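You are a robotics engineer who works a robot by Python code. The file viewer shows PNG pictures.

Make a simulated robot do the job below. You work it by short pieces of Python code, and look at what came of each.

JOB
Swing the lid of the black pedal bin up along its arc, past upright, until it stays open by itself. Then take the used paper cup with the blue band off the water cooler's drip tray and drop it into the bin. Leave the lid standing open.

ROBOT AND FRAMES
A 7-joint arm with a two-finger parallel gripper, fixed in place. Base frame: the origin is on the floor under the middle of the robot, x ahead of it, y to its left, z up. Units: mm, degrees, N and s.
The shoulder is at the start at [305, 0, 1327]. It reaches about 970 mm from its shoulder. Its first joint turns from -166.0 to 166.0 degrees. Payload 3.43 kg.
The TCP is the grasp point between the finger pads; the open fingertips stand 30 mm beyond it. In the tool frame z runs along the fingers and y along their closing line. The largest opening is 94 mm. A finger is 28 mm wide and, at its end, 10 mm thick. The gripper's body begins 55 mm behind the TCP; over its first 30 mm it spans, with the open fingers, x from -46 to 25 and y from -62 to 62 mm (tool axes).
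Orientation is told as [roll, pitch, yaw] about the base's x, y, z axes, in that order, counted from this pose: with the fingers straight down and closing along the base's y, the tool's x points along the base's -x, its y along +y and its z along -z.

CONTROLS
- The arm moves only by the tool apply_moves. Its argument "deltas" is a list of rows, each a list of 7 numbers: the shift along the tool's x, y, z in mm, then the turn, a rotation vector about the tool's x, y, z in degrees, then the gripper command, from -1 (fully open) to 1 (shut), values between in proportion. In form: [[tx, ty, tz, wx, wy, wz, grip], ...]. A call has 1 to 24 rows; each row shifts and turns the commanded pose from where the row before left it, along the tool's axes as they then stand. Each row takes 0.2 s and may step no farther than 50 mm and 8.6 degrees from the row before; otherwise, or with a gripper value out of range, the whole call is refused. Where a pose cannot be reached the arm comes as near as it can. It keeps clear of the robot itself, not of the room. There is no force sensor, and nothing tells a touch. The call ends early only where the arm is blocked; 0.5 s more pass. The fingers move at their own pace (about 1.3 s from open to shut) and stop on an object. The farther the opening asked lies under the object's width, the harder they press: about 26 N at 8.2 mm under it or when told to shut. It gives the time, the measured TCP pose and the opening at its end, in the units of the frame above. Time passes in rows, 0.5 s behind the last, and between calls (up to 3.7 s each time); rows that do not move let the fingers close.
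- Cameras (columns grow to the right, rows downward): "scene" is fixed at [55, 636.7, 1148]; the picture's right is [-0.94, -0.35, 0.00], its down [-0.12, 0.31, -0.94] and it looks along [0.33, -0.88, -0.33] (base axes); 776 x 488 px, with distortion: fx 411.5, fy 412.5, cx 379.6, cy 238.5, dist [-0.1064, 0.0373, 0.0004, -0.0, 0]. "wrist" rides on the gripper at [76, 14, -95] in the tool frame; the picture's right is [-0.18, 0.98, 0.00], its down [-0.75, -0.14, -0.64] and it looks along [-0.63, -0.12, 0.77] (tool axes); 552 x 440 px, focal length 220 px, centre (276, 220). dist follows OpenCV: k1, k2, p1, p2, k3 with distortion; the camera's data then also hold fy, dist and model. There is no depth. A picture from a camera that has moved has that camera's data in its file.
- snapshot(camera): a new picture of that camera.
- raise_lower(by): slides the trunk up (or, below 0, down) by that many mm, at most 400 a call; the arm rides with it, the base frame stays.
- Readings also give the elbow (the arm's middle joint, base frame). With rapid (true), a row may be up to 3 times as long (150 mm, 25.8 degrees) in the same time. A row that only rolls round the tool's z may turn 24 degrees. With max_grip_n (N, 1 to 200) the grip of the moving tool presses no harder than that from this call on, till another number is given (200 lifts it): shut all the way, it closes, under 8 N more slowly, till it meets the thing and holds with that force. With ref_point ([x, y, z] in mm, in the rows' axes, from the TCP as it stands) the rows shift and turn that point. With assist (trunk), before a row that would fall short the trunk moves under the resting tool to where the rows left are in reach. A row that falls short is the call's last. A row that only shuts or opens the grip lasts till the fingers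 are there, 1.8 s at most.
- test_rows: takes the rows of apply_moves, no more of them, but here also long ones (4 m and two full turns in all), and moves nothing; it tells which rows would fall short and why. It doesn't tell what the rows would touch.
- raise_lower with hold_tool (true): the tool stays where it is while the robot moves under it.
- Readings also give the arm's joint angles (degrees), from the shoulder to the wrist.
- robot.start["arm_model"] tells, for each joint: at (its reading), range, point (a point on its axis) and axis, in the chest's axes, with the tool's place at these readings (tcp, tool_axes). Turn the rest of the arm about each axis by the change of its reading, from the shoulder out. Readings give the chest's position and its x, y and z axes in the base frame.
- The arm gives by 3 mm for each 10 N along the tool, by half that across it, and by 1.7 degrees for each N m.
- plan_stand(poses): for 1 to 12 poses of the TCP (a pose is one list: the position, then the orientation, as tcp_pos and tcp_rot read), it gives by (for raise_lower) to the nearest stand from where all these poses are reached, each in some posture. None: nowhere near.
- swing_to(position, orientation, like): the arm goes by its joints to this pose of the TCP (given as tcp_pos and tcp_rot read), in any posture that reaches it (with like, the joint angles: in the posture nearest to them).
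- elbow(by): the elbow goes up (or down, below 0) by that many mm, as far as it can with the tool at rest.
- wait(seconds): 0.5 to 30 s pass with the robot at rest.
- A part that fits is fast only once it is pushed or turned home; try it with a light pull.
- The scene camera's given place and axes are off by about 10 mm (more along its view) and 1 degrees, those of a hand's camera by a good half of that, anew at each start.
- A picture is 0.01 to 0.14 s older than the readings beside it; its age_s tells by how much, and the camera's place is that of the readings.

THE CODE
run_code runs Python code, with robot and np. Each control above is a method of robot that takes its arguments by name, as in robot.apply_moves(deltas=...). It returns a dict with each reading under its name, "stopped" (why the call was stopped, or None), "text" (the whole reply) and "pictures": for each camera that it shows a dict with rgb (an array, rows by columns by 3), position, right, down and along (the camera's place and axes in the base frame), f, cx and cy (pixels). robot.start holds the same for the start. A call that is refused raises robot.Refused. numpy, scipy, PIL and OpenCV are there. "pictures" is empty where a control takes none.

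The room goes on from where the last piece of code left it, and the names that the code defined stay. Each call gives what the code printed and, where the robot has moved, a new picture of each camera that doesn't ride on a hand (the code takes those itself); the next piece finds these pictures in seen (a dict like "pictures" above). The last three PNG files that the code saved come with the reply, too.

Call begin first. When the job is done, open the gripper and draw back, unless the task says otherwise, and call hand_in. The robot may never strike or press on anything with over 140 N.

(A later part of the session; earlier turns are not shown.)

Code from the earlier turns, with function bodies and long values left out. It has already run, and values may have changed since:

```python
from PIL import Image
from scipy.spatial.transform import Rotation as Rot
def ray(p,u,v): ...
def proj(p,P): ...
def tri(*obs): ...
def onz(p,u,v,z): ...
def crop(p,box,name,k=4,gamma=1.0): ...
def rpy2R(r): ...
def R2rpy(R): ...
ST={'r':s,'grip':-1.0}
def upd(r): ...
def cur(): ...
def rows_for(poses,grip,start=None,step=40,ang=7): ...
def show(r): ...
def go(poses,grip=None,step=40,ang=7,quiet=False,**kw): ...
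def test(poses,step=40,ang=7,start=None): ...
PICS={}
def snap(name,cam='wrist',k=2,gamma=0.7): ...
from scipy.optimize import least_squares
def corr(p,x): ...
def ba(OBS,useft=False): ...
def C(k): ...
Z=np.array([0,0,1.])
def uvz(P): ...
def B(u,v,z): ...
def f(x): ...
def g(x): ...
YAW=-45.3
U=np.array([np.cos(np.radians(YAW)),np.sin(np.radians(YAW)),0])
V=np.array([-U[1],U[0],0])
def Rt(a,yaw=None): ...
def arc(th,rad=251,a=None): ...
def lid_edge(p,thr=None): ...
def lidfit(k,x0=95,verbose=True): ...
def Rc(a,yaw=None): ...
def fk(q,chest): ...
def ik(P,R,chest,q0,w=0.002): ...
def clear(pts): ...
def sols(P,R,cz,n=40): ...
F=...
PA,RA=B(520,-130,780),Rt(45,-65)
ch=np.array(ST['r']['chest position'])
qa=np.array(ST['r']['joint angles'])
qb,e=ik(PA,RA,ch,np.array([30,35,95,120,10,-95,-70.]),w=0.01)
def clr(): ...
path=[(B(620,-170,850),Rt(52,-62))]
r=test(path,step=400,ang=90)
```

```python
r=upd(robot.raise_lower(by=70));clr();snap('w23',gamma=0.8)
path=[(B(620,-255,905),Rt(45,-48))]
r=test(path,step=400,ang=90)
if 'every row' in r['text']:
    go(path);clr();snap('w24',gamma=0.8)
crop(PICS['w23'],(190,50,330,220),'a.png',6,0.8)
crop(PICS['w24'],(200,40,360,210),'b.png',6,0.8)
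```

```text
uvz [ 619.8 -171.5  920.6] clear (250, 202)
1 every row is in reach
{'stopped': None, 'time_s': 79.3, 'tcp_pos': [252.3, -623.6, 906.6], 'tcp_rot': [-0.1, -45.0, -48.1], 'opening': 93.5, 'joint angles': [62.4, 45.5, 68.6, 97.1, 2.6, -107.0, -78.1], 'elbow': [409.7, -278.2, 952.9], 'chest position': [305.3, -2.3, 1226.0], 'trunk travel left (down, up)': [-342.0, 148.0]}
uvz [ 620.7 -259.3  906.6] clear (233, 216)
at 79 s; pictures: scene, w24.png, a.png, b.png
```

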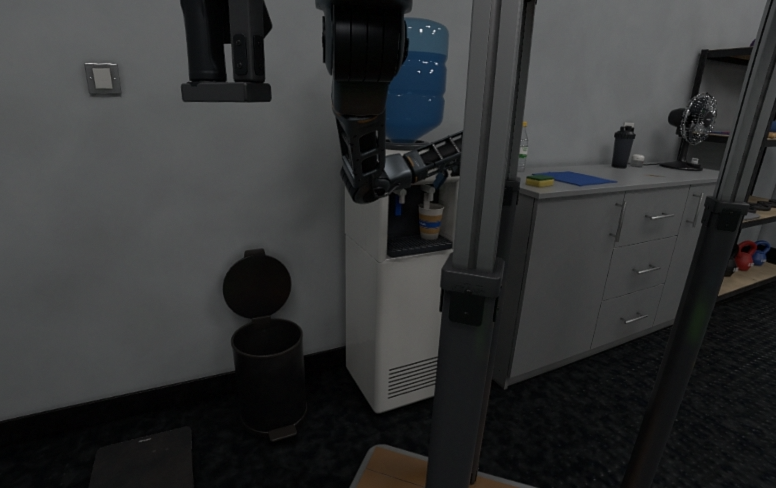

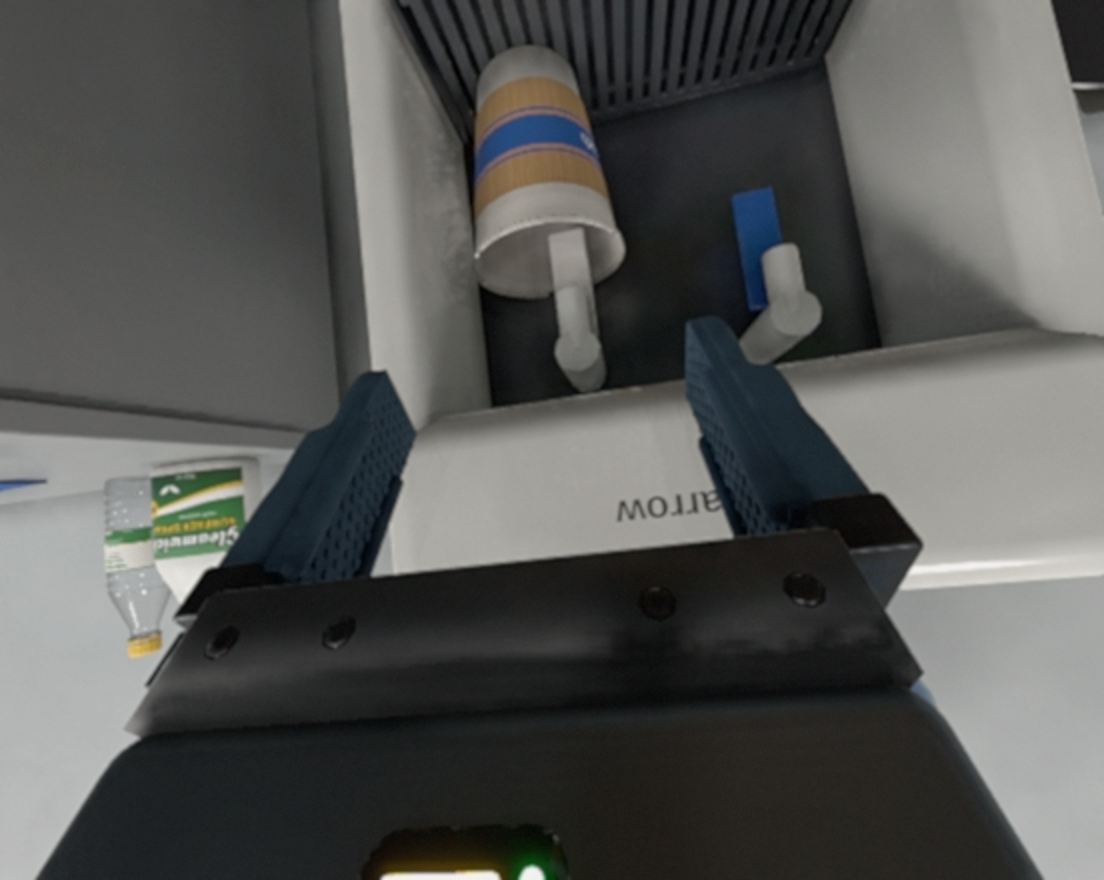

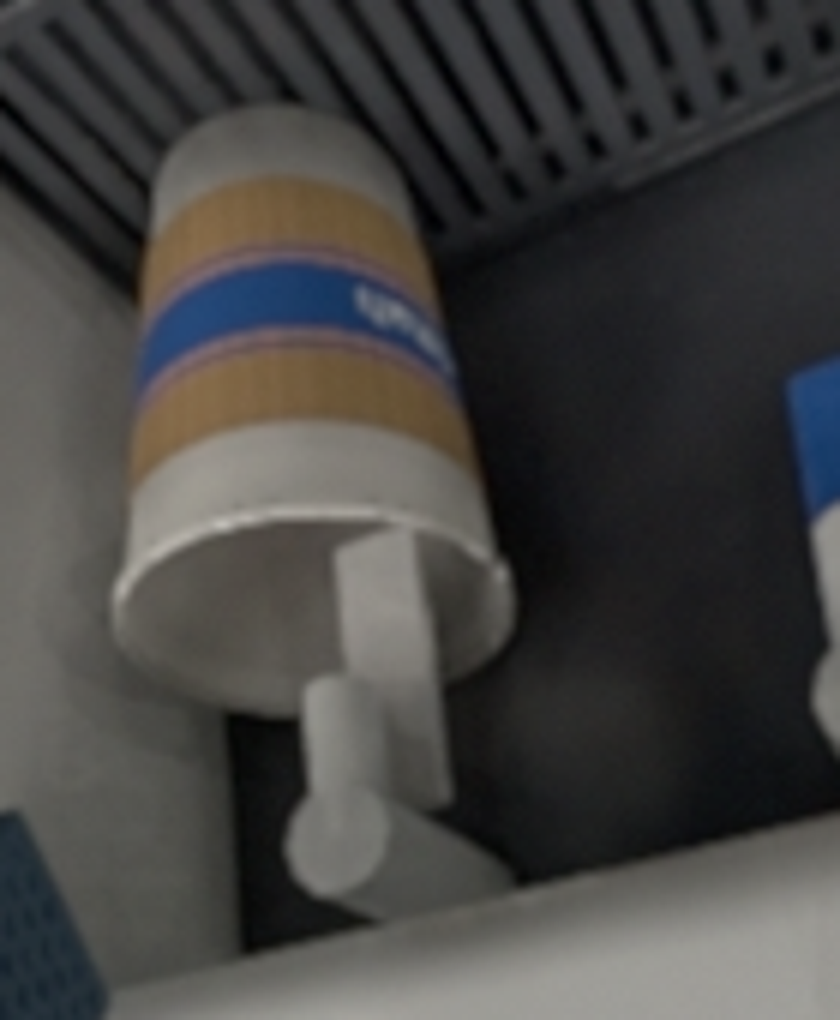

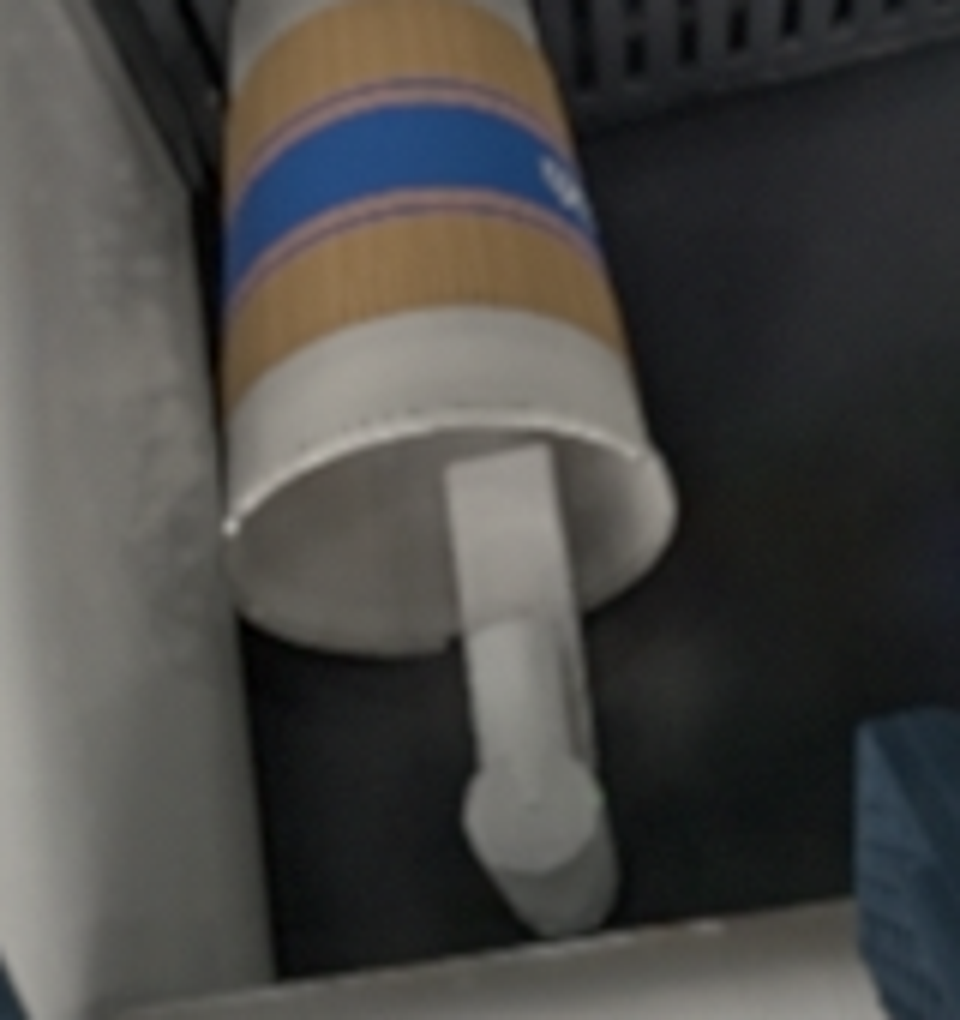

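```python
def a23(x,y): return (2*(190+x/6),2*(50+y/6))
def a24(x,y): return (2*(200+x/6),2*(40+y/6))
G={'padL':dict(w23=a23(336,548),w24=a24(446,466),w0=(82,450)),'padR':dict(w23=a23(412,527),w24=a24(549,443),w0=(112,464)),
'padTopR':dict(w23=a23(452,803),w22=(541,466),w20=(535,486)),
'blueL':dict(w20=(642,376),w21=(749,337),w22=(660,326),w24=(732,195),w23=a23(786,380)),'blueR':dict(w20=(679,371),w21=(793,331),w24=(772,186)),
'ball':dict(w20=(505,520),w21=(595,510),w22=(502,493),w23=a23(336,845),w24=a24(530,815)),
'tip':dict(w20=(501,467),w21=(588,449),w22=(502,433),w23=a23(340,685),w24=a24(510,630)),
'backBR':dict(w20=(766,203),w21=(877,147),w22=(770,172),w24=(825,56)),
'trayL':dict(w20=(319,265),w21=(381,183),w22=(346,215)),
'topfrontR':dict(w21=(1050,592),w22=(1043,543)),
}
for n,o in G.items():
    X,e=tri(*[(C(k),u/2,v/2) for k,(u,v) in o.items()]);print(n,uvz(X),e);F[n]=X
rimp={'w23':[a23(*p) for p in [(112,612),(135,565),(220,520),(320,508),(420,520),(500,562),(518,605),(480,660),(270,716),(170,685)]],
'w24':[a24(*p) for p in [(224,550),(250,497),(350,440),(480,414),(600,430),(660,460),(678,510),(630,585),(380,656),(280,630)]],
'w22':[(422,404),(450,385),(500,378),(545,383),(563,397),(465,423),(435,417)],
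'w20':[(425,443),(551,422)],'w21':[(491,423),(640,396),(560,425)]}
basep={'w23':[a23(*p) for p in [(160,170),(200,125),(280,100),(350,120),(395,165)]],'w24':[(478,80),(495,56),(527,45),(558,53),(572,68)],'w22':[(437,245),(455,227),(480,222),(505,227),(521,240)],'w21':[(477,205),(500,191),(540,183),(580,184)],'w20':[(417,270),(460,259),(500,259)]}
def circ_res(pp,c,r_):
    ph=np.linspace(0,2*np.pi,720);Q=c+r_*(np.outer(np.cos(ph),U)+np.outer(np.sin(ph),V));out=[]
    for k in pp:
        q=proj(C(k),Q)*2
        for p_ in pp[k]: out.append(np.min(np.linalg.norm(q-p_,axis=1))/2)
    return np.array(out)
so=least_squares(lambda x:circ_res(rimp,B(*x[:3]),x[3]),[745,-258,787,42],diff_step=1e-3);print('rim',so.x,so.fun)
so2=least_squares(lambda x:circ_res(basep,B(*x[:3]),x[3]),[747,-258,677,29],diff_step=1e-3);print('base',so2.x,so2.fun)
```

```text
padL [ 764.8 -261.1  763.4] [1.4, 0.5, 1.9]
padR [ 764.  -239.5  765.5] [2.0, 1.1, 1.0]
padTopR [ 766.6 -239.6  834.2] [1.3, 1.6, 0.5]
blueL [ 761.6 -151.8  766.1] [1.2, 1.7, 1.5, 0.7, 1.5]
blueR [ 760.3 -129.5  766.2] [1.5, 1.8, 1.1]
ball [ 734.  -250.7  849.8] [1.5, 1.6, 0.8, 1.4, 0.8]
tip [ 739.1 -249.8  813.5] [1.5, 1.7, 1.0, 1.3, 1.2]
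backBR [783.4 -76.3 678.8] [2.8, 2.0, 0.7, 2.4]
trayL [ 682.6 -310.5  676.2] [2.2, 2.0, 0.9]
topfrontR [691.2 -49.1 892.9] [0.2, 0.2]
rim [ 752.  -261.   789.9   45.2] [1.  1.1 0.9 1.1 0.8 0.2 0.9 0.4 1.3 0.1 0.4 0.8 0.9 0.9 0.2 0.4 0.6 0.3 0.4 0.6 0.4 1.  0.6 0.3 0.9 0.6 0.2 0.6 0.  0.  0.  1.2]
base [ 753.1 -261.5  678.6   30.1] [1.  1.5 0.3 0.1 0.5 1.  1.  0.5 0.4 0.4 0.6 0.3 0.  0.3 0.7 1.  0.2 0.6 0.3 0.5 0.1 0.8]
at 79 s; pictures: none, as the robot has not moved
```

```python
edge=[('w24',463,145),('w24',492,405),('w22',462,425),('w22',470,542),('w21',455,225),('w21',512,517),('w20',462,447),('w20',473,524),('w23',*a23(228,715)),('w23',*a23(245,950))]
def fe(x):
    out=[]
    for k,u,v in edge:
        o,d=ray(C(k),u/2,v/2);d2=d[:2]/np.linalg.norm(d[:2]);w=B(x[0],x[1],0)[:2]-o[:2];out.append(d2[0]*w[1]-d2[1]*w[0])
    return out
so=least_squares(fe,[790,-316]);print('back-left edge',so.x,so.fun)
CU,CV,CZ,CH=752,-261,678,112
RG=Rt(8,YAW-6)
PG=B(CU,CV+2.5,712)-13*RG[:,2]
def tiltpose(phi,urim,dv,lift,PG,RG,cup0):
    # rotate about V so that the cup's top leans to +U; back rim at u=urim; lowest point lift above tray
    Q=Rot.from_rotvec(V*np.radians(phi)).as_matrix()
    rim0=cup0+45*U+CH*Z;foot0=cup0+30*U
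    rim=B(urim,cup0@V+dv,0);rim[2]=cup0[2]+lift+(Q@(rim0-foot0))[2]
    T=lambda X:rim+(X-rim0)@Q.T
    return T(PG),Q@RG,T
cup0=B(CU,CV+2.5,CZ)
ph=np.linspace(0,2*np.pi,72)
cupS=np.vstack([cup0+h*Z+(30+15*h/CH)*(np.outer(np.cos(ph),U)+np.outer(np.sin(ph),V)) for h in np.linspace(0,CH,30)])
def boxd(X,lo_,hi_):
    Y=np.stack([X@U,X@V,X[:,2]],1);return np.min(np.linalg.norm(np.maximum(np.maximum(lo_-Y,Y-hi_),0),axis=1))
body=np.array([[x,y,z] for x in (-46,25) for y in (-62,62) for z in (-55,-85,-135)],float)
PLAN=[(0,797,0,3),(0,788,9,4)]+[(p_,785,10,4) for p_ in (8,16,24,32,38,44)]+[(45,u,10,4) for u in (775,765,755,740,700)]
for pl in PLAN:
    P,R,T=tiltpose(*pl,PG,RG,cup0);X=T(cupS);b=P+body@R.T
    print(pl,uvz(P),'paddle %.1f spout %.1f'%(boxd(X,np.array([762,-262,764]),np.array([770,-239,835])),boxd(X,np.array([730,-259,812]),np.array([748,-241,860]))),'body maxu %.0f minv %.0f hood %.0f'%((b@U).max(),(b@V).min(),boxd(b,np.array([688,-350,872]),np.array([900,-40,1000]))))
```

```text
back-left edge [ 796.8 -318.4] [ 0.   0.9  0.5  0.8 -1.1  0.3 -1.3  2.  -1.1 -1. ]
(0, 797, 0, 3) [ 739.2 -257.2  716.8] paddle 14.5 spout 25.4 body maxu 698 minv -314 hood 100
(0, 788, 9, 4) [ 730.2 -248.2  717.8] paddle 11.1 spout 34.1 body maxu 689 minv -305 hood 101
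(8, 785, 10, 4) [ 717.2 -247.2  723.4] paddle 5.0 spout 31.7 body maxu 684 minv -304 hood 88
(16, 785, 10, 4) [ 708.4 -247.2  728.2] paddle 3.3 spout 28.5 body maxu 683 minv -304 hood 76
(24, 785, 10, 4) [ 701.2 -247.2  732.1] paddle 3.0 spout 24.8 body maxu 685 minv -304 hood 65
(32, 785, 10, 4) [ 695.6 -247.2  735.1] paddle 6.0 spout 19.6 body maxu 689 minv -304 hood 55
(38, 785, 10, 4) [ 692.5 -247.2  736.6] paddle 10.0 spout 14.6 body maxu 693 minv -304 hood 47
(44, 785, 10, 4) [ 690.5 -247.2  737.5] paddle 15.4 spout 8.8 body maxu 698 minv -304 hood 39
(45, 775, 10, 4) [ 680.3 -247.2  737.6] paddle 12.0 spout 17.4 body maxu 689 minv -304 hood 44
(45, 765, 10, 4) [ 670.3 -247.2  737.6] paddle 11.6 spout 27.1 body maxu 679 minv -304 hood 50
(45, 755, 10, 4) [ 660.3 -247.2  737.6] paddle 14.7 spout 36.4 body maxu 669 minv -304 hood 57
(45, 740, 10, 4) [ 645.3 -247.2  737.6] paddle 25.8 spout 49.2 body maxu 654 minv -304 hood 68
(45, 700, 10, 4) [ 605.3 -247.2  737.6] paddle 63.4 spout 67.6 body maxu 614 minv -304 hood 100
at 79 s; pictures: none, as the robot has not moved
```

```python
r=upd(robot.raise_lower(by=-110));clr()
PLAN=[(0,796,1,3),(0,792,9,4),(8,791,10,4),(16,791,10,4),(24,790,10,4),(32,788,10,4),(38,784,10,4),(43,779,10,4),(44,765,10,4),(44,740,10,4),(44,700,10,4),(44,660,10,4)]
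pre=(PG-125*RG[:,2],RG)
r=test([pre,(PG,RG)]+[tiltpose(*pl,PG,RG,cup0)[:2] for pl in PLAN],step=400,ang=90)
if 'every row' in r['text']:
    go([pre],grip=-0.83);clr();snap('w25',gamma=0.8)
```

```text
uvz [ 618.7 -257.5  798. ] clear (233, 215)
14 every row is in reach
{'stopped': None, 'time_s': 82.8, 'tcp_pos': [258.5, -610.7, 731.7], 'tcp_rot': [-1.1, -81.9, -50.0], 'opening': 86.5, 'joint angles': [56.5, 41.8, 94.1, 88.3, 39.8, -96.5, -95.2], 'elbow': [420.7, -243.5, 813.6], 'chest position': [305.5, -1.7, 1117.0], 'trunk travel left (down, up)': [-232.0, 258.0]}
uvz [ 615.9 -245.8  731.7] clear (183, 254)
at 83 s; pictures: scene, w25.png
```

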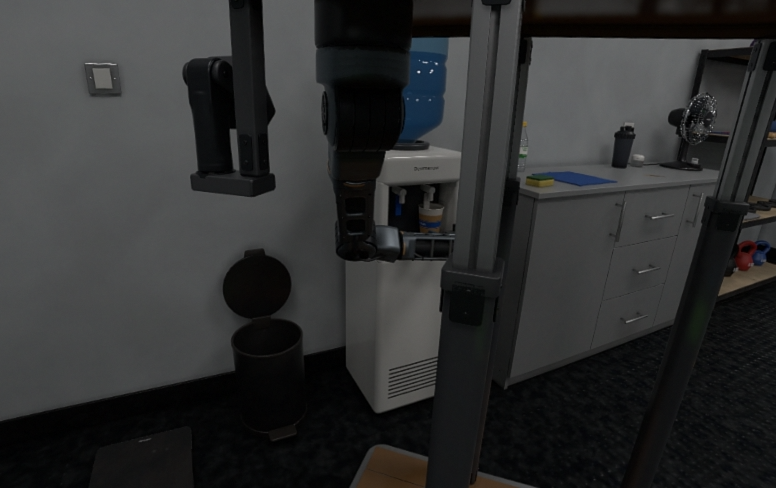

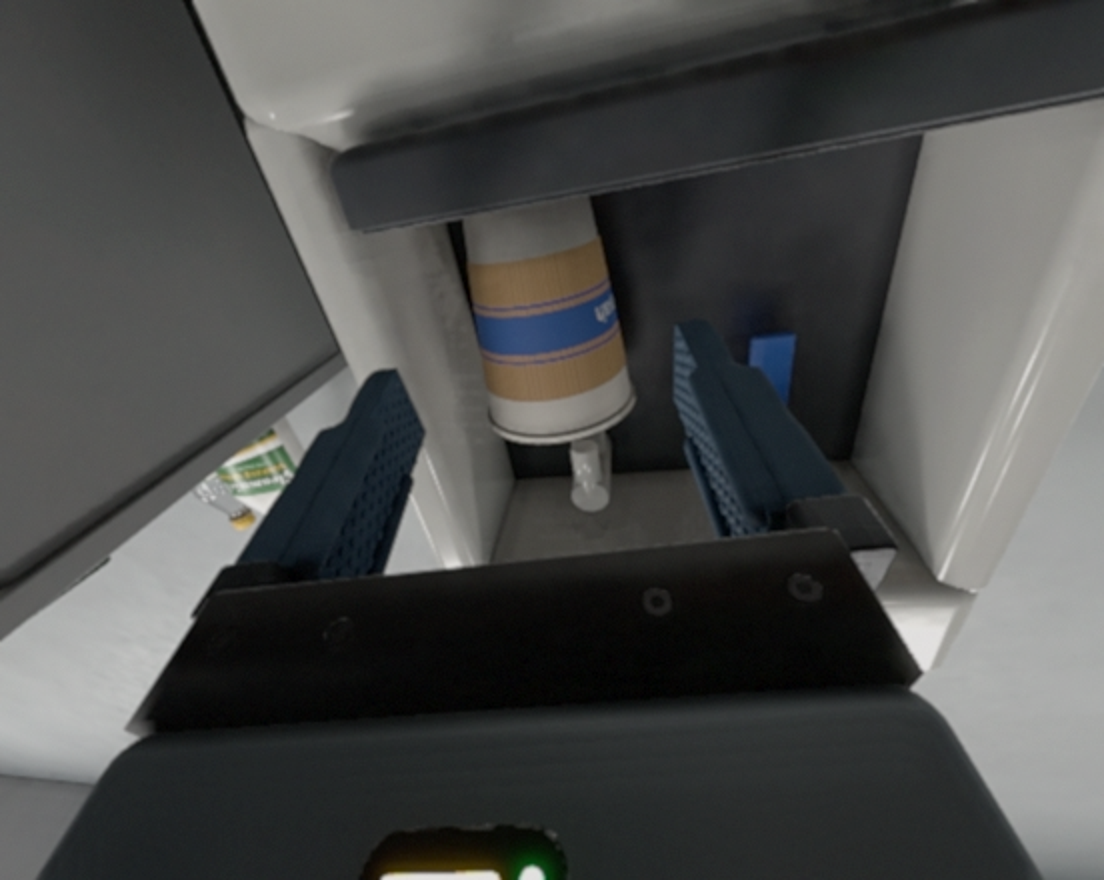

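```python
from PIL import ImageDraw
def overlay(k,T=lambda X:X,name='ov.png',c0=None):
    p=C(k);im=Image.fromarray((255*(p['rgb']/255.)**0.7).astype(np.uint8)).resize((1656,1320),Image.BICUBIC);d=ImageDraw.Draw(im)
    def ln(X,col): d.line([tuple(x) for x in proj(p,X)*3],fill=col,width=1)
    c0=B(CU,CV,CZ) if c0 is None else c0
    for h,r_ in ((0,30),(56,36.5),(CH,45)): ln(T(c0+h*Z+r_*(np.outer(np.cos(ph),U)+np.outer(np.sin(ph),V))),'red')
    ln([B(795,-318,678),B(795,-318,876),B(700,-318,876),B(700,-318,678),B(795,-318,678)],'lime')
    ln([B(764,-261,834),B(764,-261,764),B(764,-239,764),B(764,-239,834)],'cyan')
    P,R=p['tcp'];w=ST['r']['opening']/2
    for sg in (-1,1): ln([P+R@np.array([x,sg*y,30]) for x,y in ((14,w),(14,w+10),(-14,w+10),(-14,w),(14,w))],'yellow')
    im.crop((350,100,1300,1000)).save(name)
go([(PG-62*RG[:,2],RG)],step=20);clr();snap('w26',gamma=0.8);overlay('w26')
```

```text
{'stopped': None, 'time_s': 84.0, 'tcp_pos': [301.7, -659.2, 722.0], 'tcp_rot': [2.1, -82.2, -53.2], 'opening': 86.5, 'joint angles': [56.8, 44.7, 91.7, 80.0, 37.0, -88.7, -97.8], 'elbow': [427.0, -259.1, 830.5], 'chest position': [305.5, -1.8, 1116.1], 'trunk travel left (down, up)': [-232.0, 258.0]}
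uvz [ 680.8 -249.2  722. ] clear (232, 219)
at 84 s; pictures: scene, w26.png, ov.png
```

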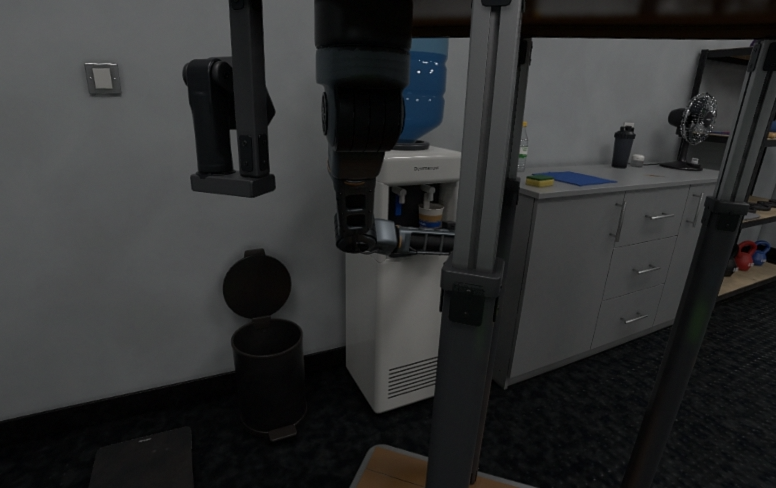

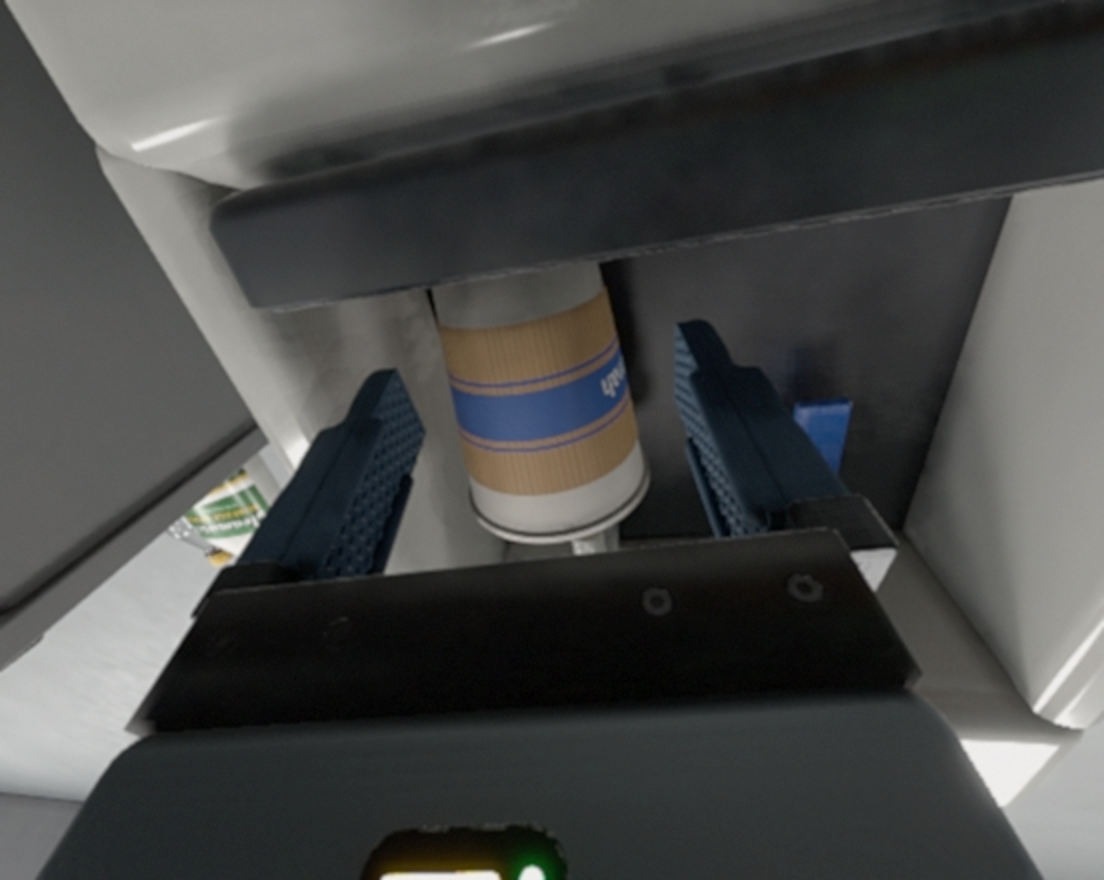

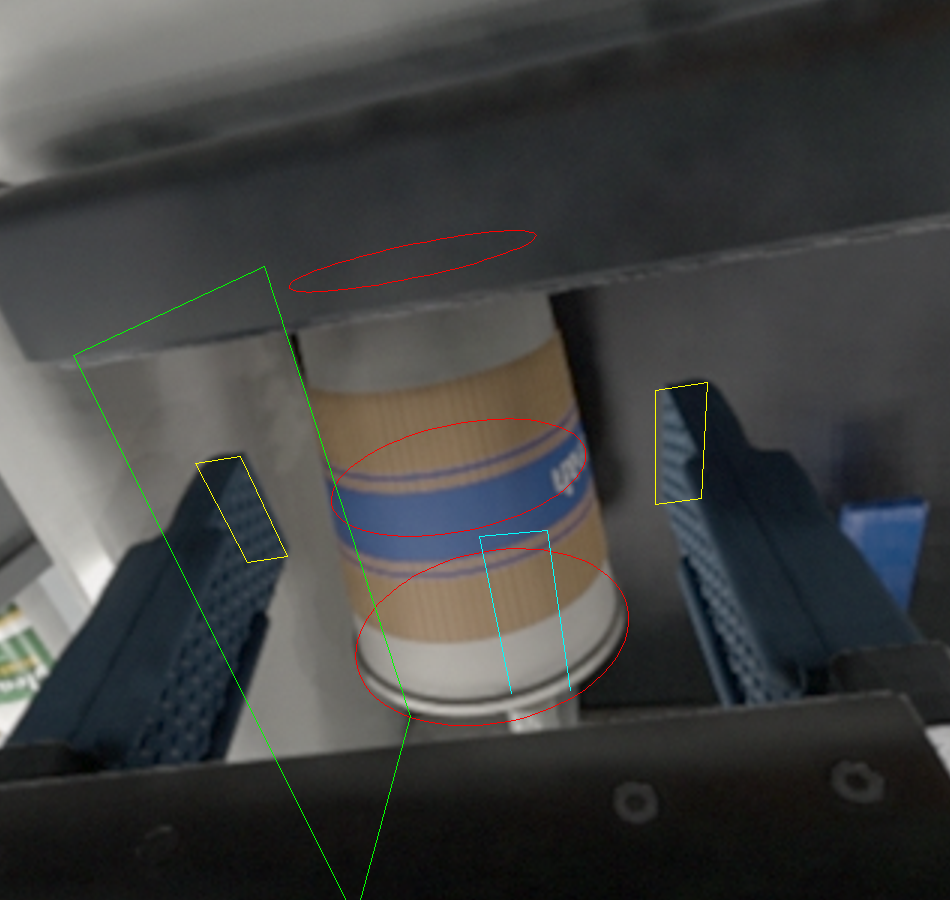

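```python
PG=B(CU,CV+1.5,712)-13*RG[:,2]
go([(PG-30*RG[:,2],RG)],step=10);clr();snap('w27',gamma=0.8)
go([(PG,RG)],step=8);clr();print(uvz(PG));snap('w28',gamma=0.8);overlay('w28')
```

```text
{'stopped': None, 'time_s': 85.0, 'tcp_pos': [316.8, -683.6, 716.8], 'tcp_rot': [-1.5, -81.8, -50.3], 'opening': 86.5, 'joint angles': [58.0, 45.8, 89.8, 75.2, 36.0, -84.1, -99.6], 'elbow': [425.6, -270.7, 835.5], 'chest position': [305.5, -1.8, 1116.1], 'trunk travel left (down, up)': [-232.0, 258.0]}
uvz [ 708.7 -255.7  716.8] clear (251, 194)
{'stopped': None, 'time_s': 86.3, 'tcp_pos': [337.1, -706.7, 713.9], 'tcp_rot': [2.0, -81.9, -53.0], 'opening': 86.5, 'joint angles': [59.9, 47.9, 88.7, 69.1, 34.3, -80.6, -101.5], 'elbow': [422.1, -276.3, 848.2], 'chest position': [305.5, -1.9, 1116.8], 'trunk travel left (down, up)': [-232.0, 258.0]}
uvz [ 739.4 -257.5  713.9] clear (271, 163)
[ 739.2 -258.2  713.8]
at 86 s; pictures: scene, w27.png, w28.png, ov.png
```

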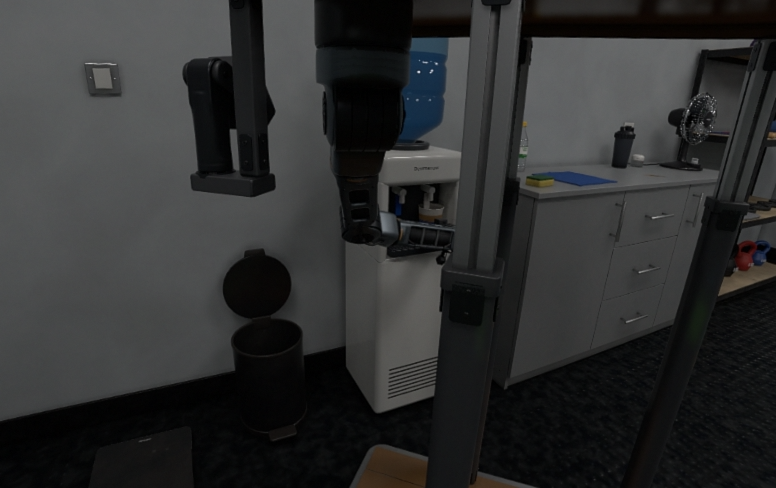

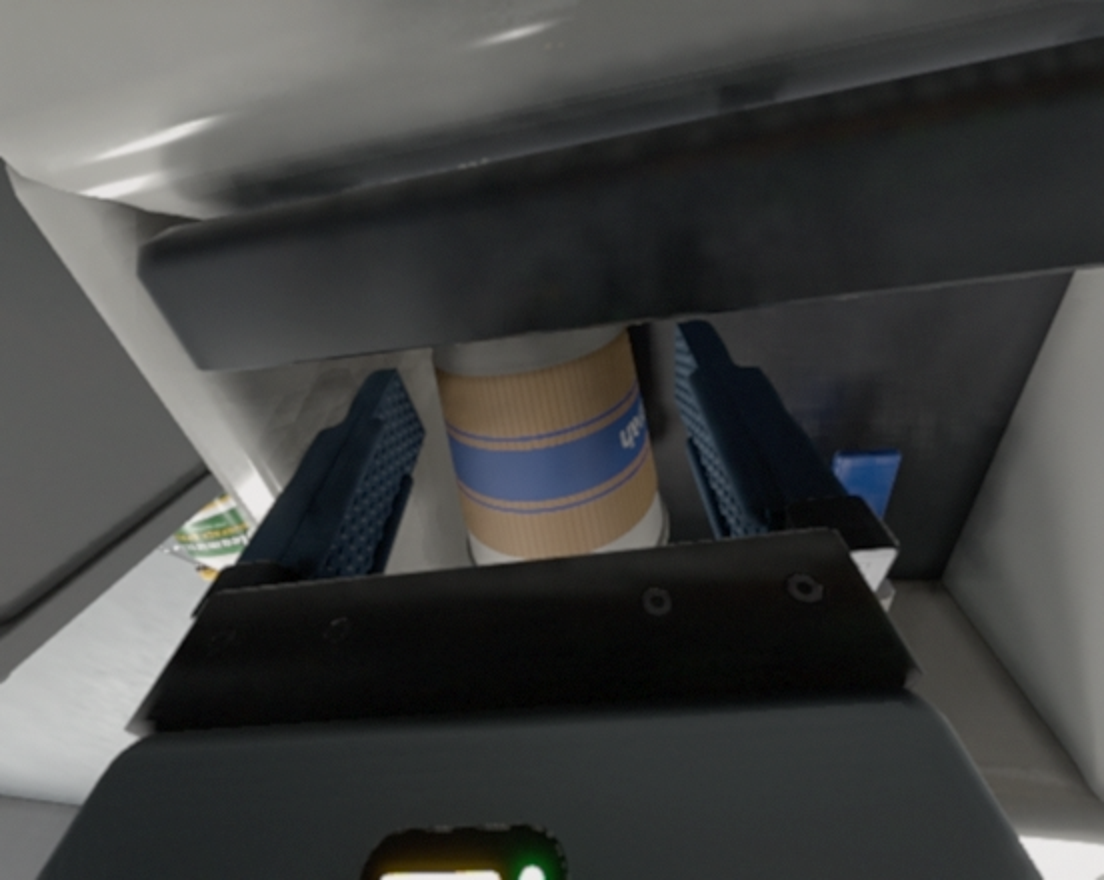

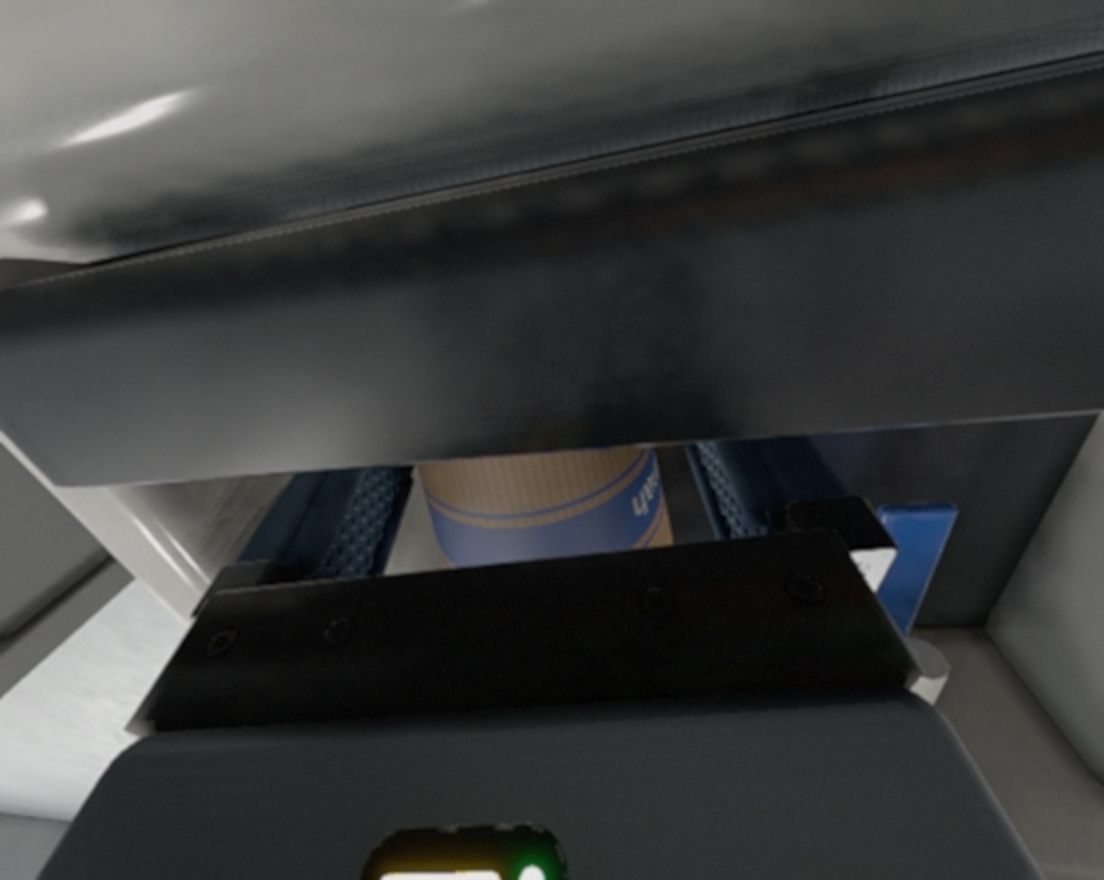

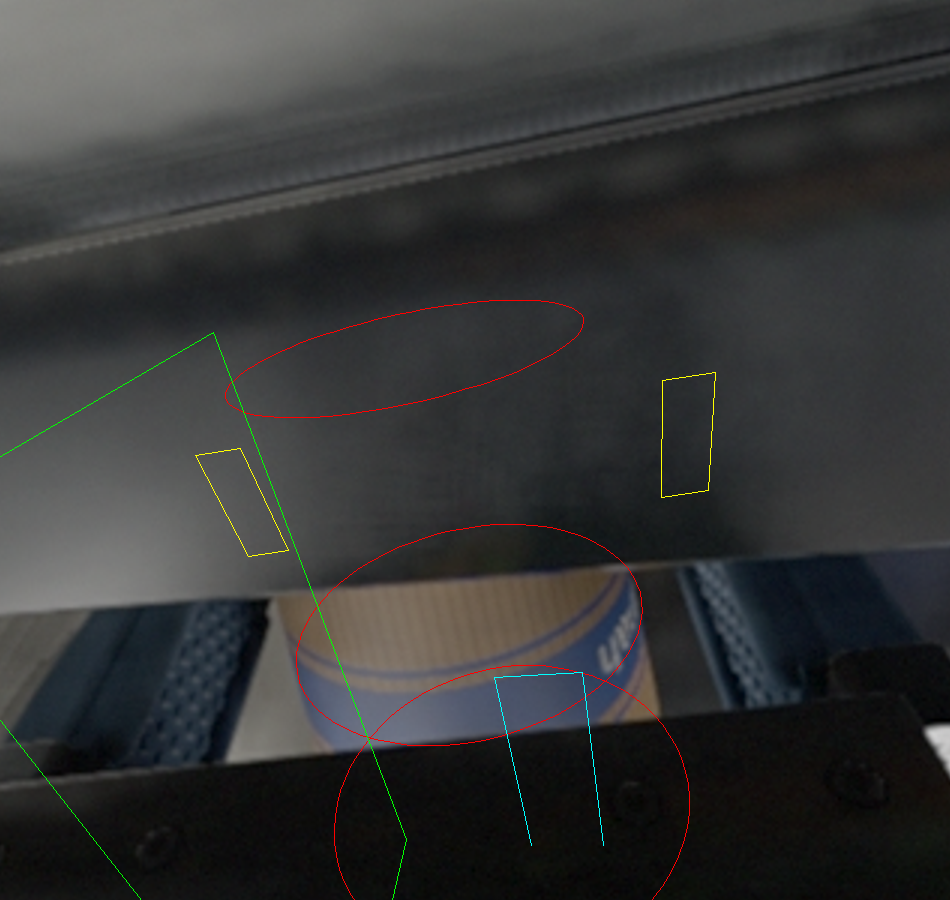

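```python
r=upd(robot.apply_moves(deltas=[[0,0,0,0,0,0,1.0]],max_grip_n=7));ST['grip']=1.0;show(r)
r=upd(robot.wait(seconds=0.8));show(r);clr();snap('w29',gamma=0.7)
Sx=robot.snapshot(camera='scene')['pictures']['scene'];crop(Sx,(375,170,475,275),'a.png',8,0.7)
```

```text
{'stopped': None, 'time_s': 88.0, 'tcp_pos': [336.9, -706.2, 714.0], 'tcp_rot': [0.3, -81.9, -51.3], 'opening': 70.9, 'joint angles': [59.8, 47.8, 88.6, 69.3, 34.4, -80.6, -101.6], 'elbow': [421.5, -274.7, 850.0], 'chest position': [305.5, -1.9, 1116.8], 'trunk travel left (down, up)': [-232.0, 258.0]}
{'stopped': None, 'time_s': 88.8, 'tcp_pos': [336.2, -706.9, 713.3], 'tcp_rot': [-0.9, -82.2, -50.1], 'opening': 68.4, 'joint angles': [59.8, 47.8, 88.6, 69.2, 34.8, -80.7, -101.9], 'elbow': [422.2, -277.9, 848.7], 'chest position': [305.5, -1.8, 1116.8], 'trunk travel left (down, up)': [-232.0, 258.0]}
uvz [ 738.9 -258.3  713.3] clear (271, 163)
at 89 s; pictures: scene, w29.png, a.png
```

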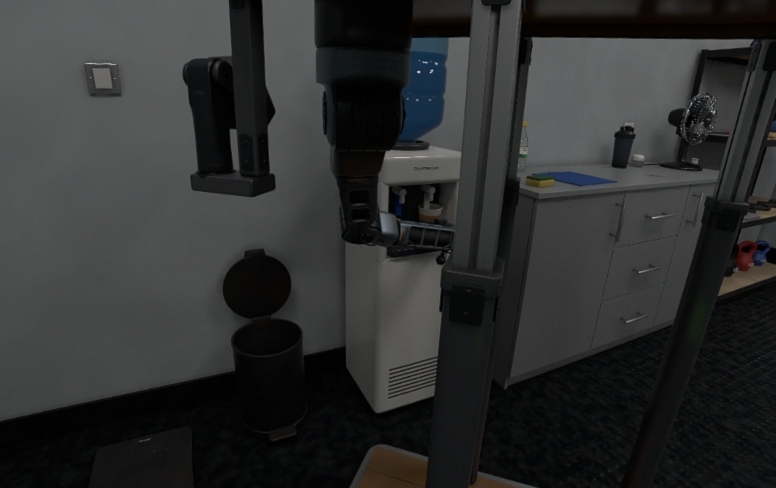

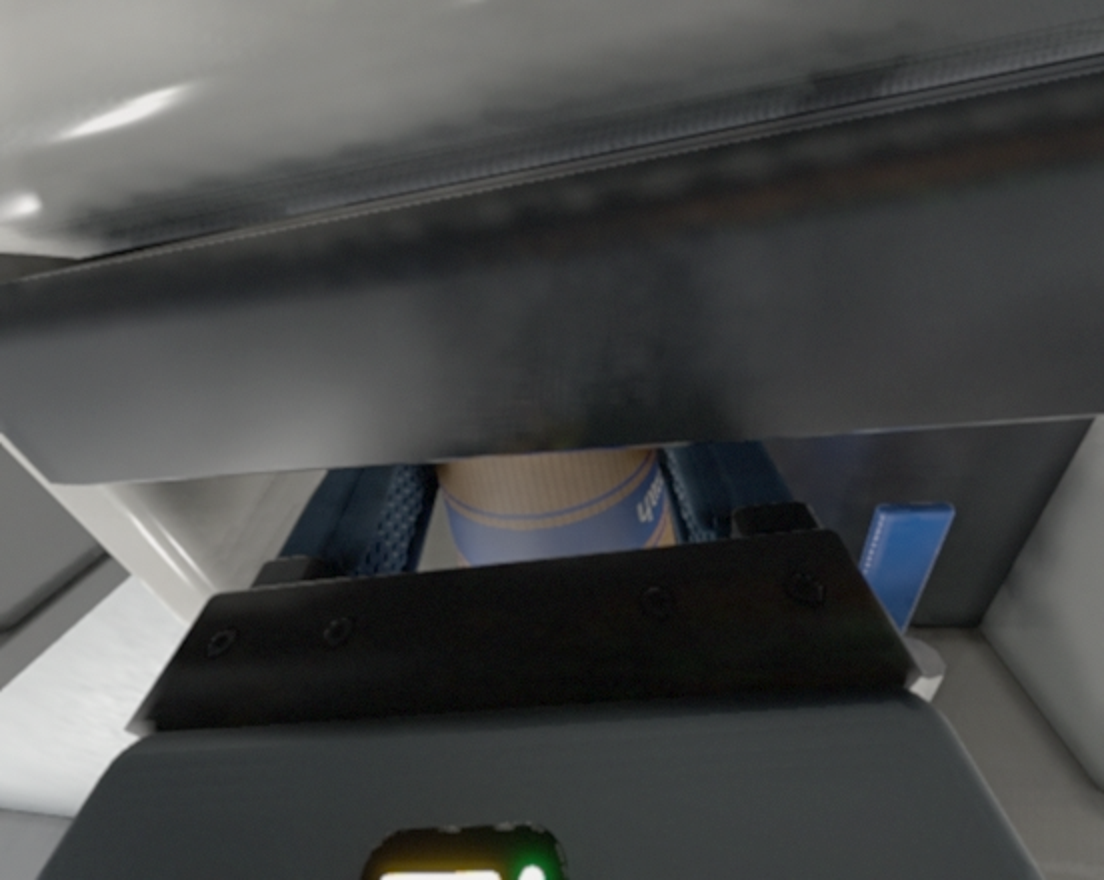

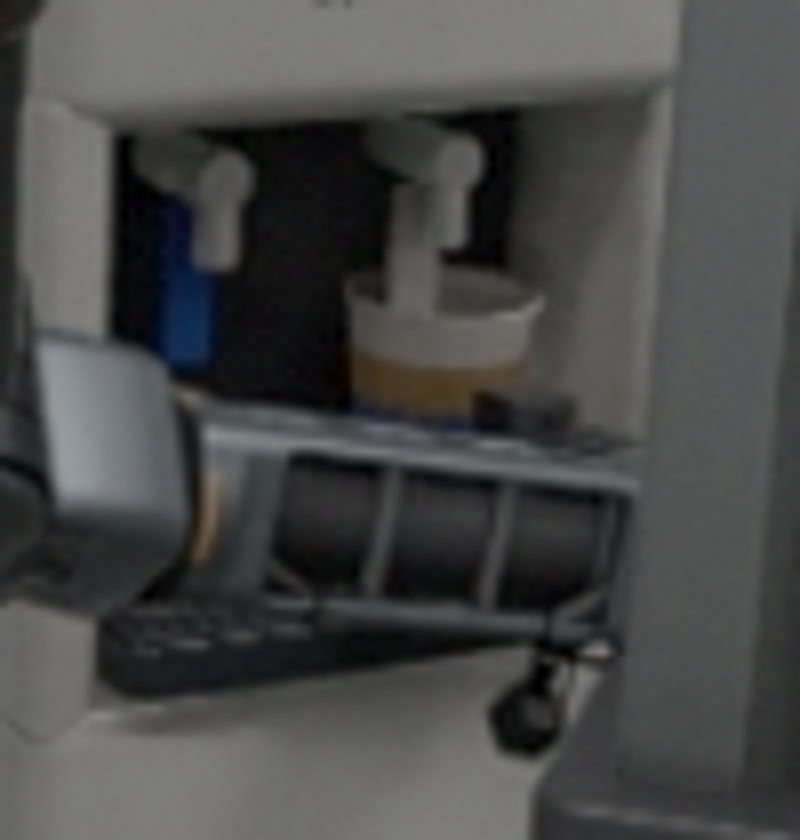

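```python
PG,RG=cur();cup0=B(CU,-259.5,CZ)
PL=[(0,796,1,3),(0,794,5,4),(0,792,9,4),(4,791,9,4),(8,791,9,4),(12,791,9,4),(16,791,9,4),(20,790.5,9,4),(24,790,9,4)]
go([tiltpose(*pl,PG,RG,cup0)[:2] for pl in PL],step=5,ang=2.1);clr();print(uvz(tiltpose(*PL[-1],PG,RG,cup0)[0]))
snap('w30',gamma=0.7)
Sx=robot.snapshot(camera='scene')['pictures']['scene'];crop(Sx,(375,170,475,275),'a.png',8,0.7)
```

```text
{'stopped': None, 'time_s': 92.2, 'tcp_pos': [319.3, -676.2, 733.3], 'tcp_rot': [-4.4, -58.2, -47.0], 'opening': 65.9, 'joint angles': [54.6, 46.6, 80.6, 85.7, 11.9, -86.0, -85.7], 'elbow': [444.3, -265.4, 844.0], 'chest position': [305.6, -1.8, 1116.3], 'trunk travel left (down, up)': [-232.0, 258.0]}
uvz [ 705.2 -248.7  733.3] clear (273, 168)
[ 705.8 -249.3  731.8]
at 92 s; pictures: scene, w30.png, a.png
```

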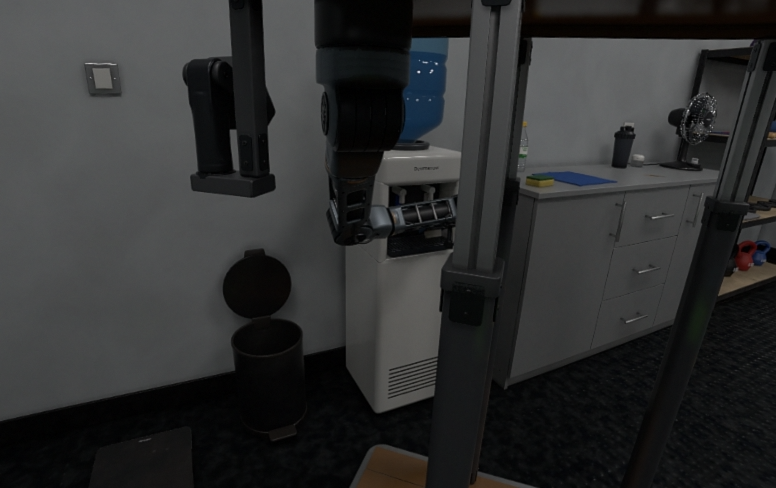

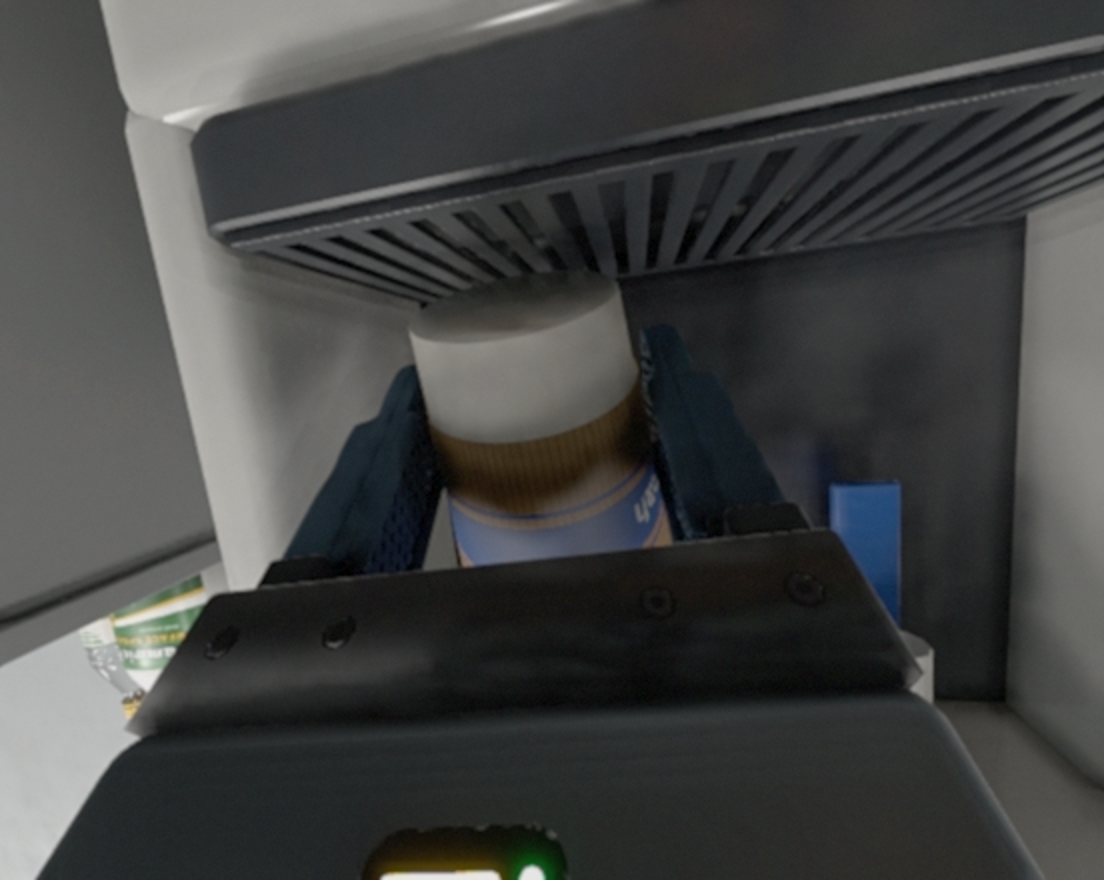

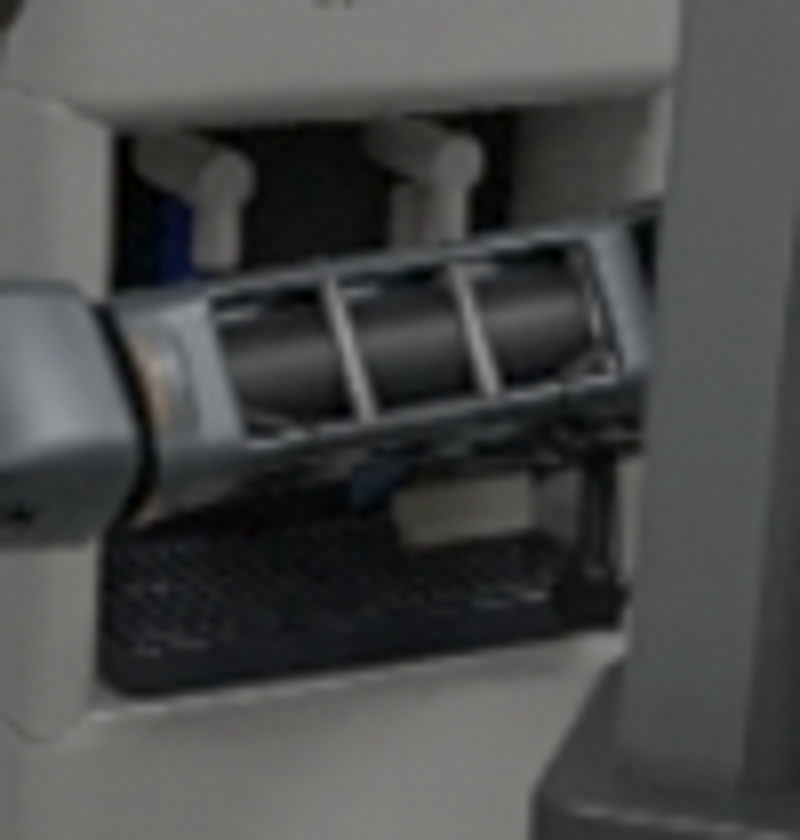

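```python
PL=[(28,789,9,4),(32,788,9,4),(35,786,9,4),(38,784,9,4),(41,781,9,3.5),(44,777,9,3.5)]
go([tiltpose(*pl,PG,RG,cup0)[:2] for pl in PL],step=5,ang=2.1);clr();print(uvz(tiltpose(*PL[-1],PG,RG,cup0)[0]))
snap('w31',gamma=0.7)
Sx=robot.snapshot(camera='scene')['pictures']['scene'];crop(Sx,(375,170,475,275),'a.png',8,0.7)
```

```text
{'stopped': None, 'time_s': 95.0, 'tcp_pos': [304.2, -660.9, 735.2], 'tcp_rot': [-5.2, -38.2, -46.0], 'opening': 65.9, 'joint angles': [56.1, 47.0, 71.4, 87.7, -7.7, -91.5, -79.2], 'elbow': [442.5, -272.8, 851.5], 'chest position': [305.5, -1.9, 1116.7], 'trunk travel left (down, up)': [-232.0, 258.0]}
uvz [ 683.7 -248.6  735.2] clear (288, 143)
[ 682.  -249.3  736.8]
at 95 s; pictures: scene, w31.png, a.png
```

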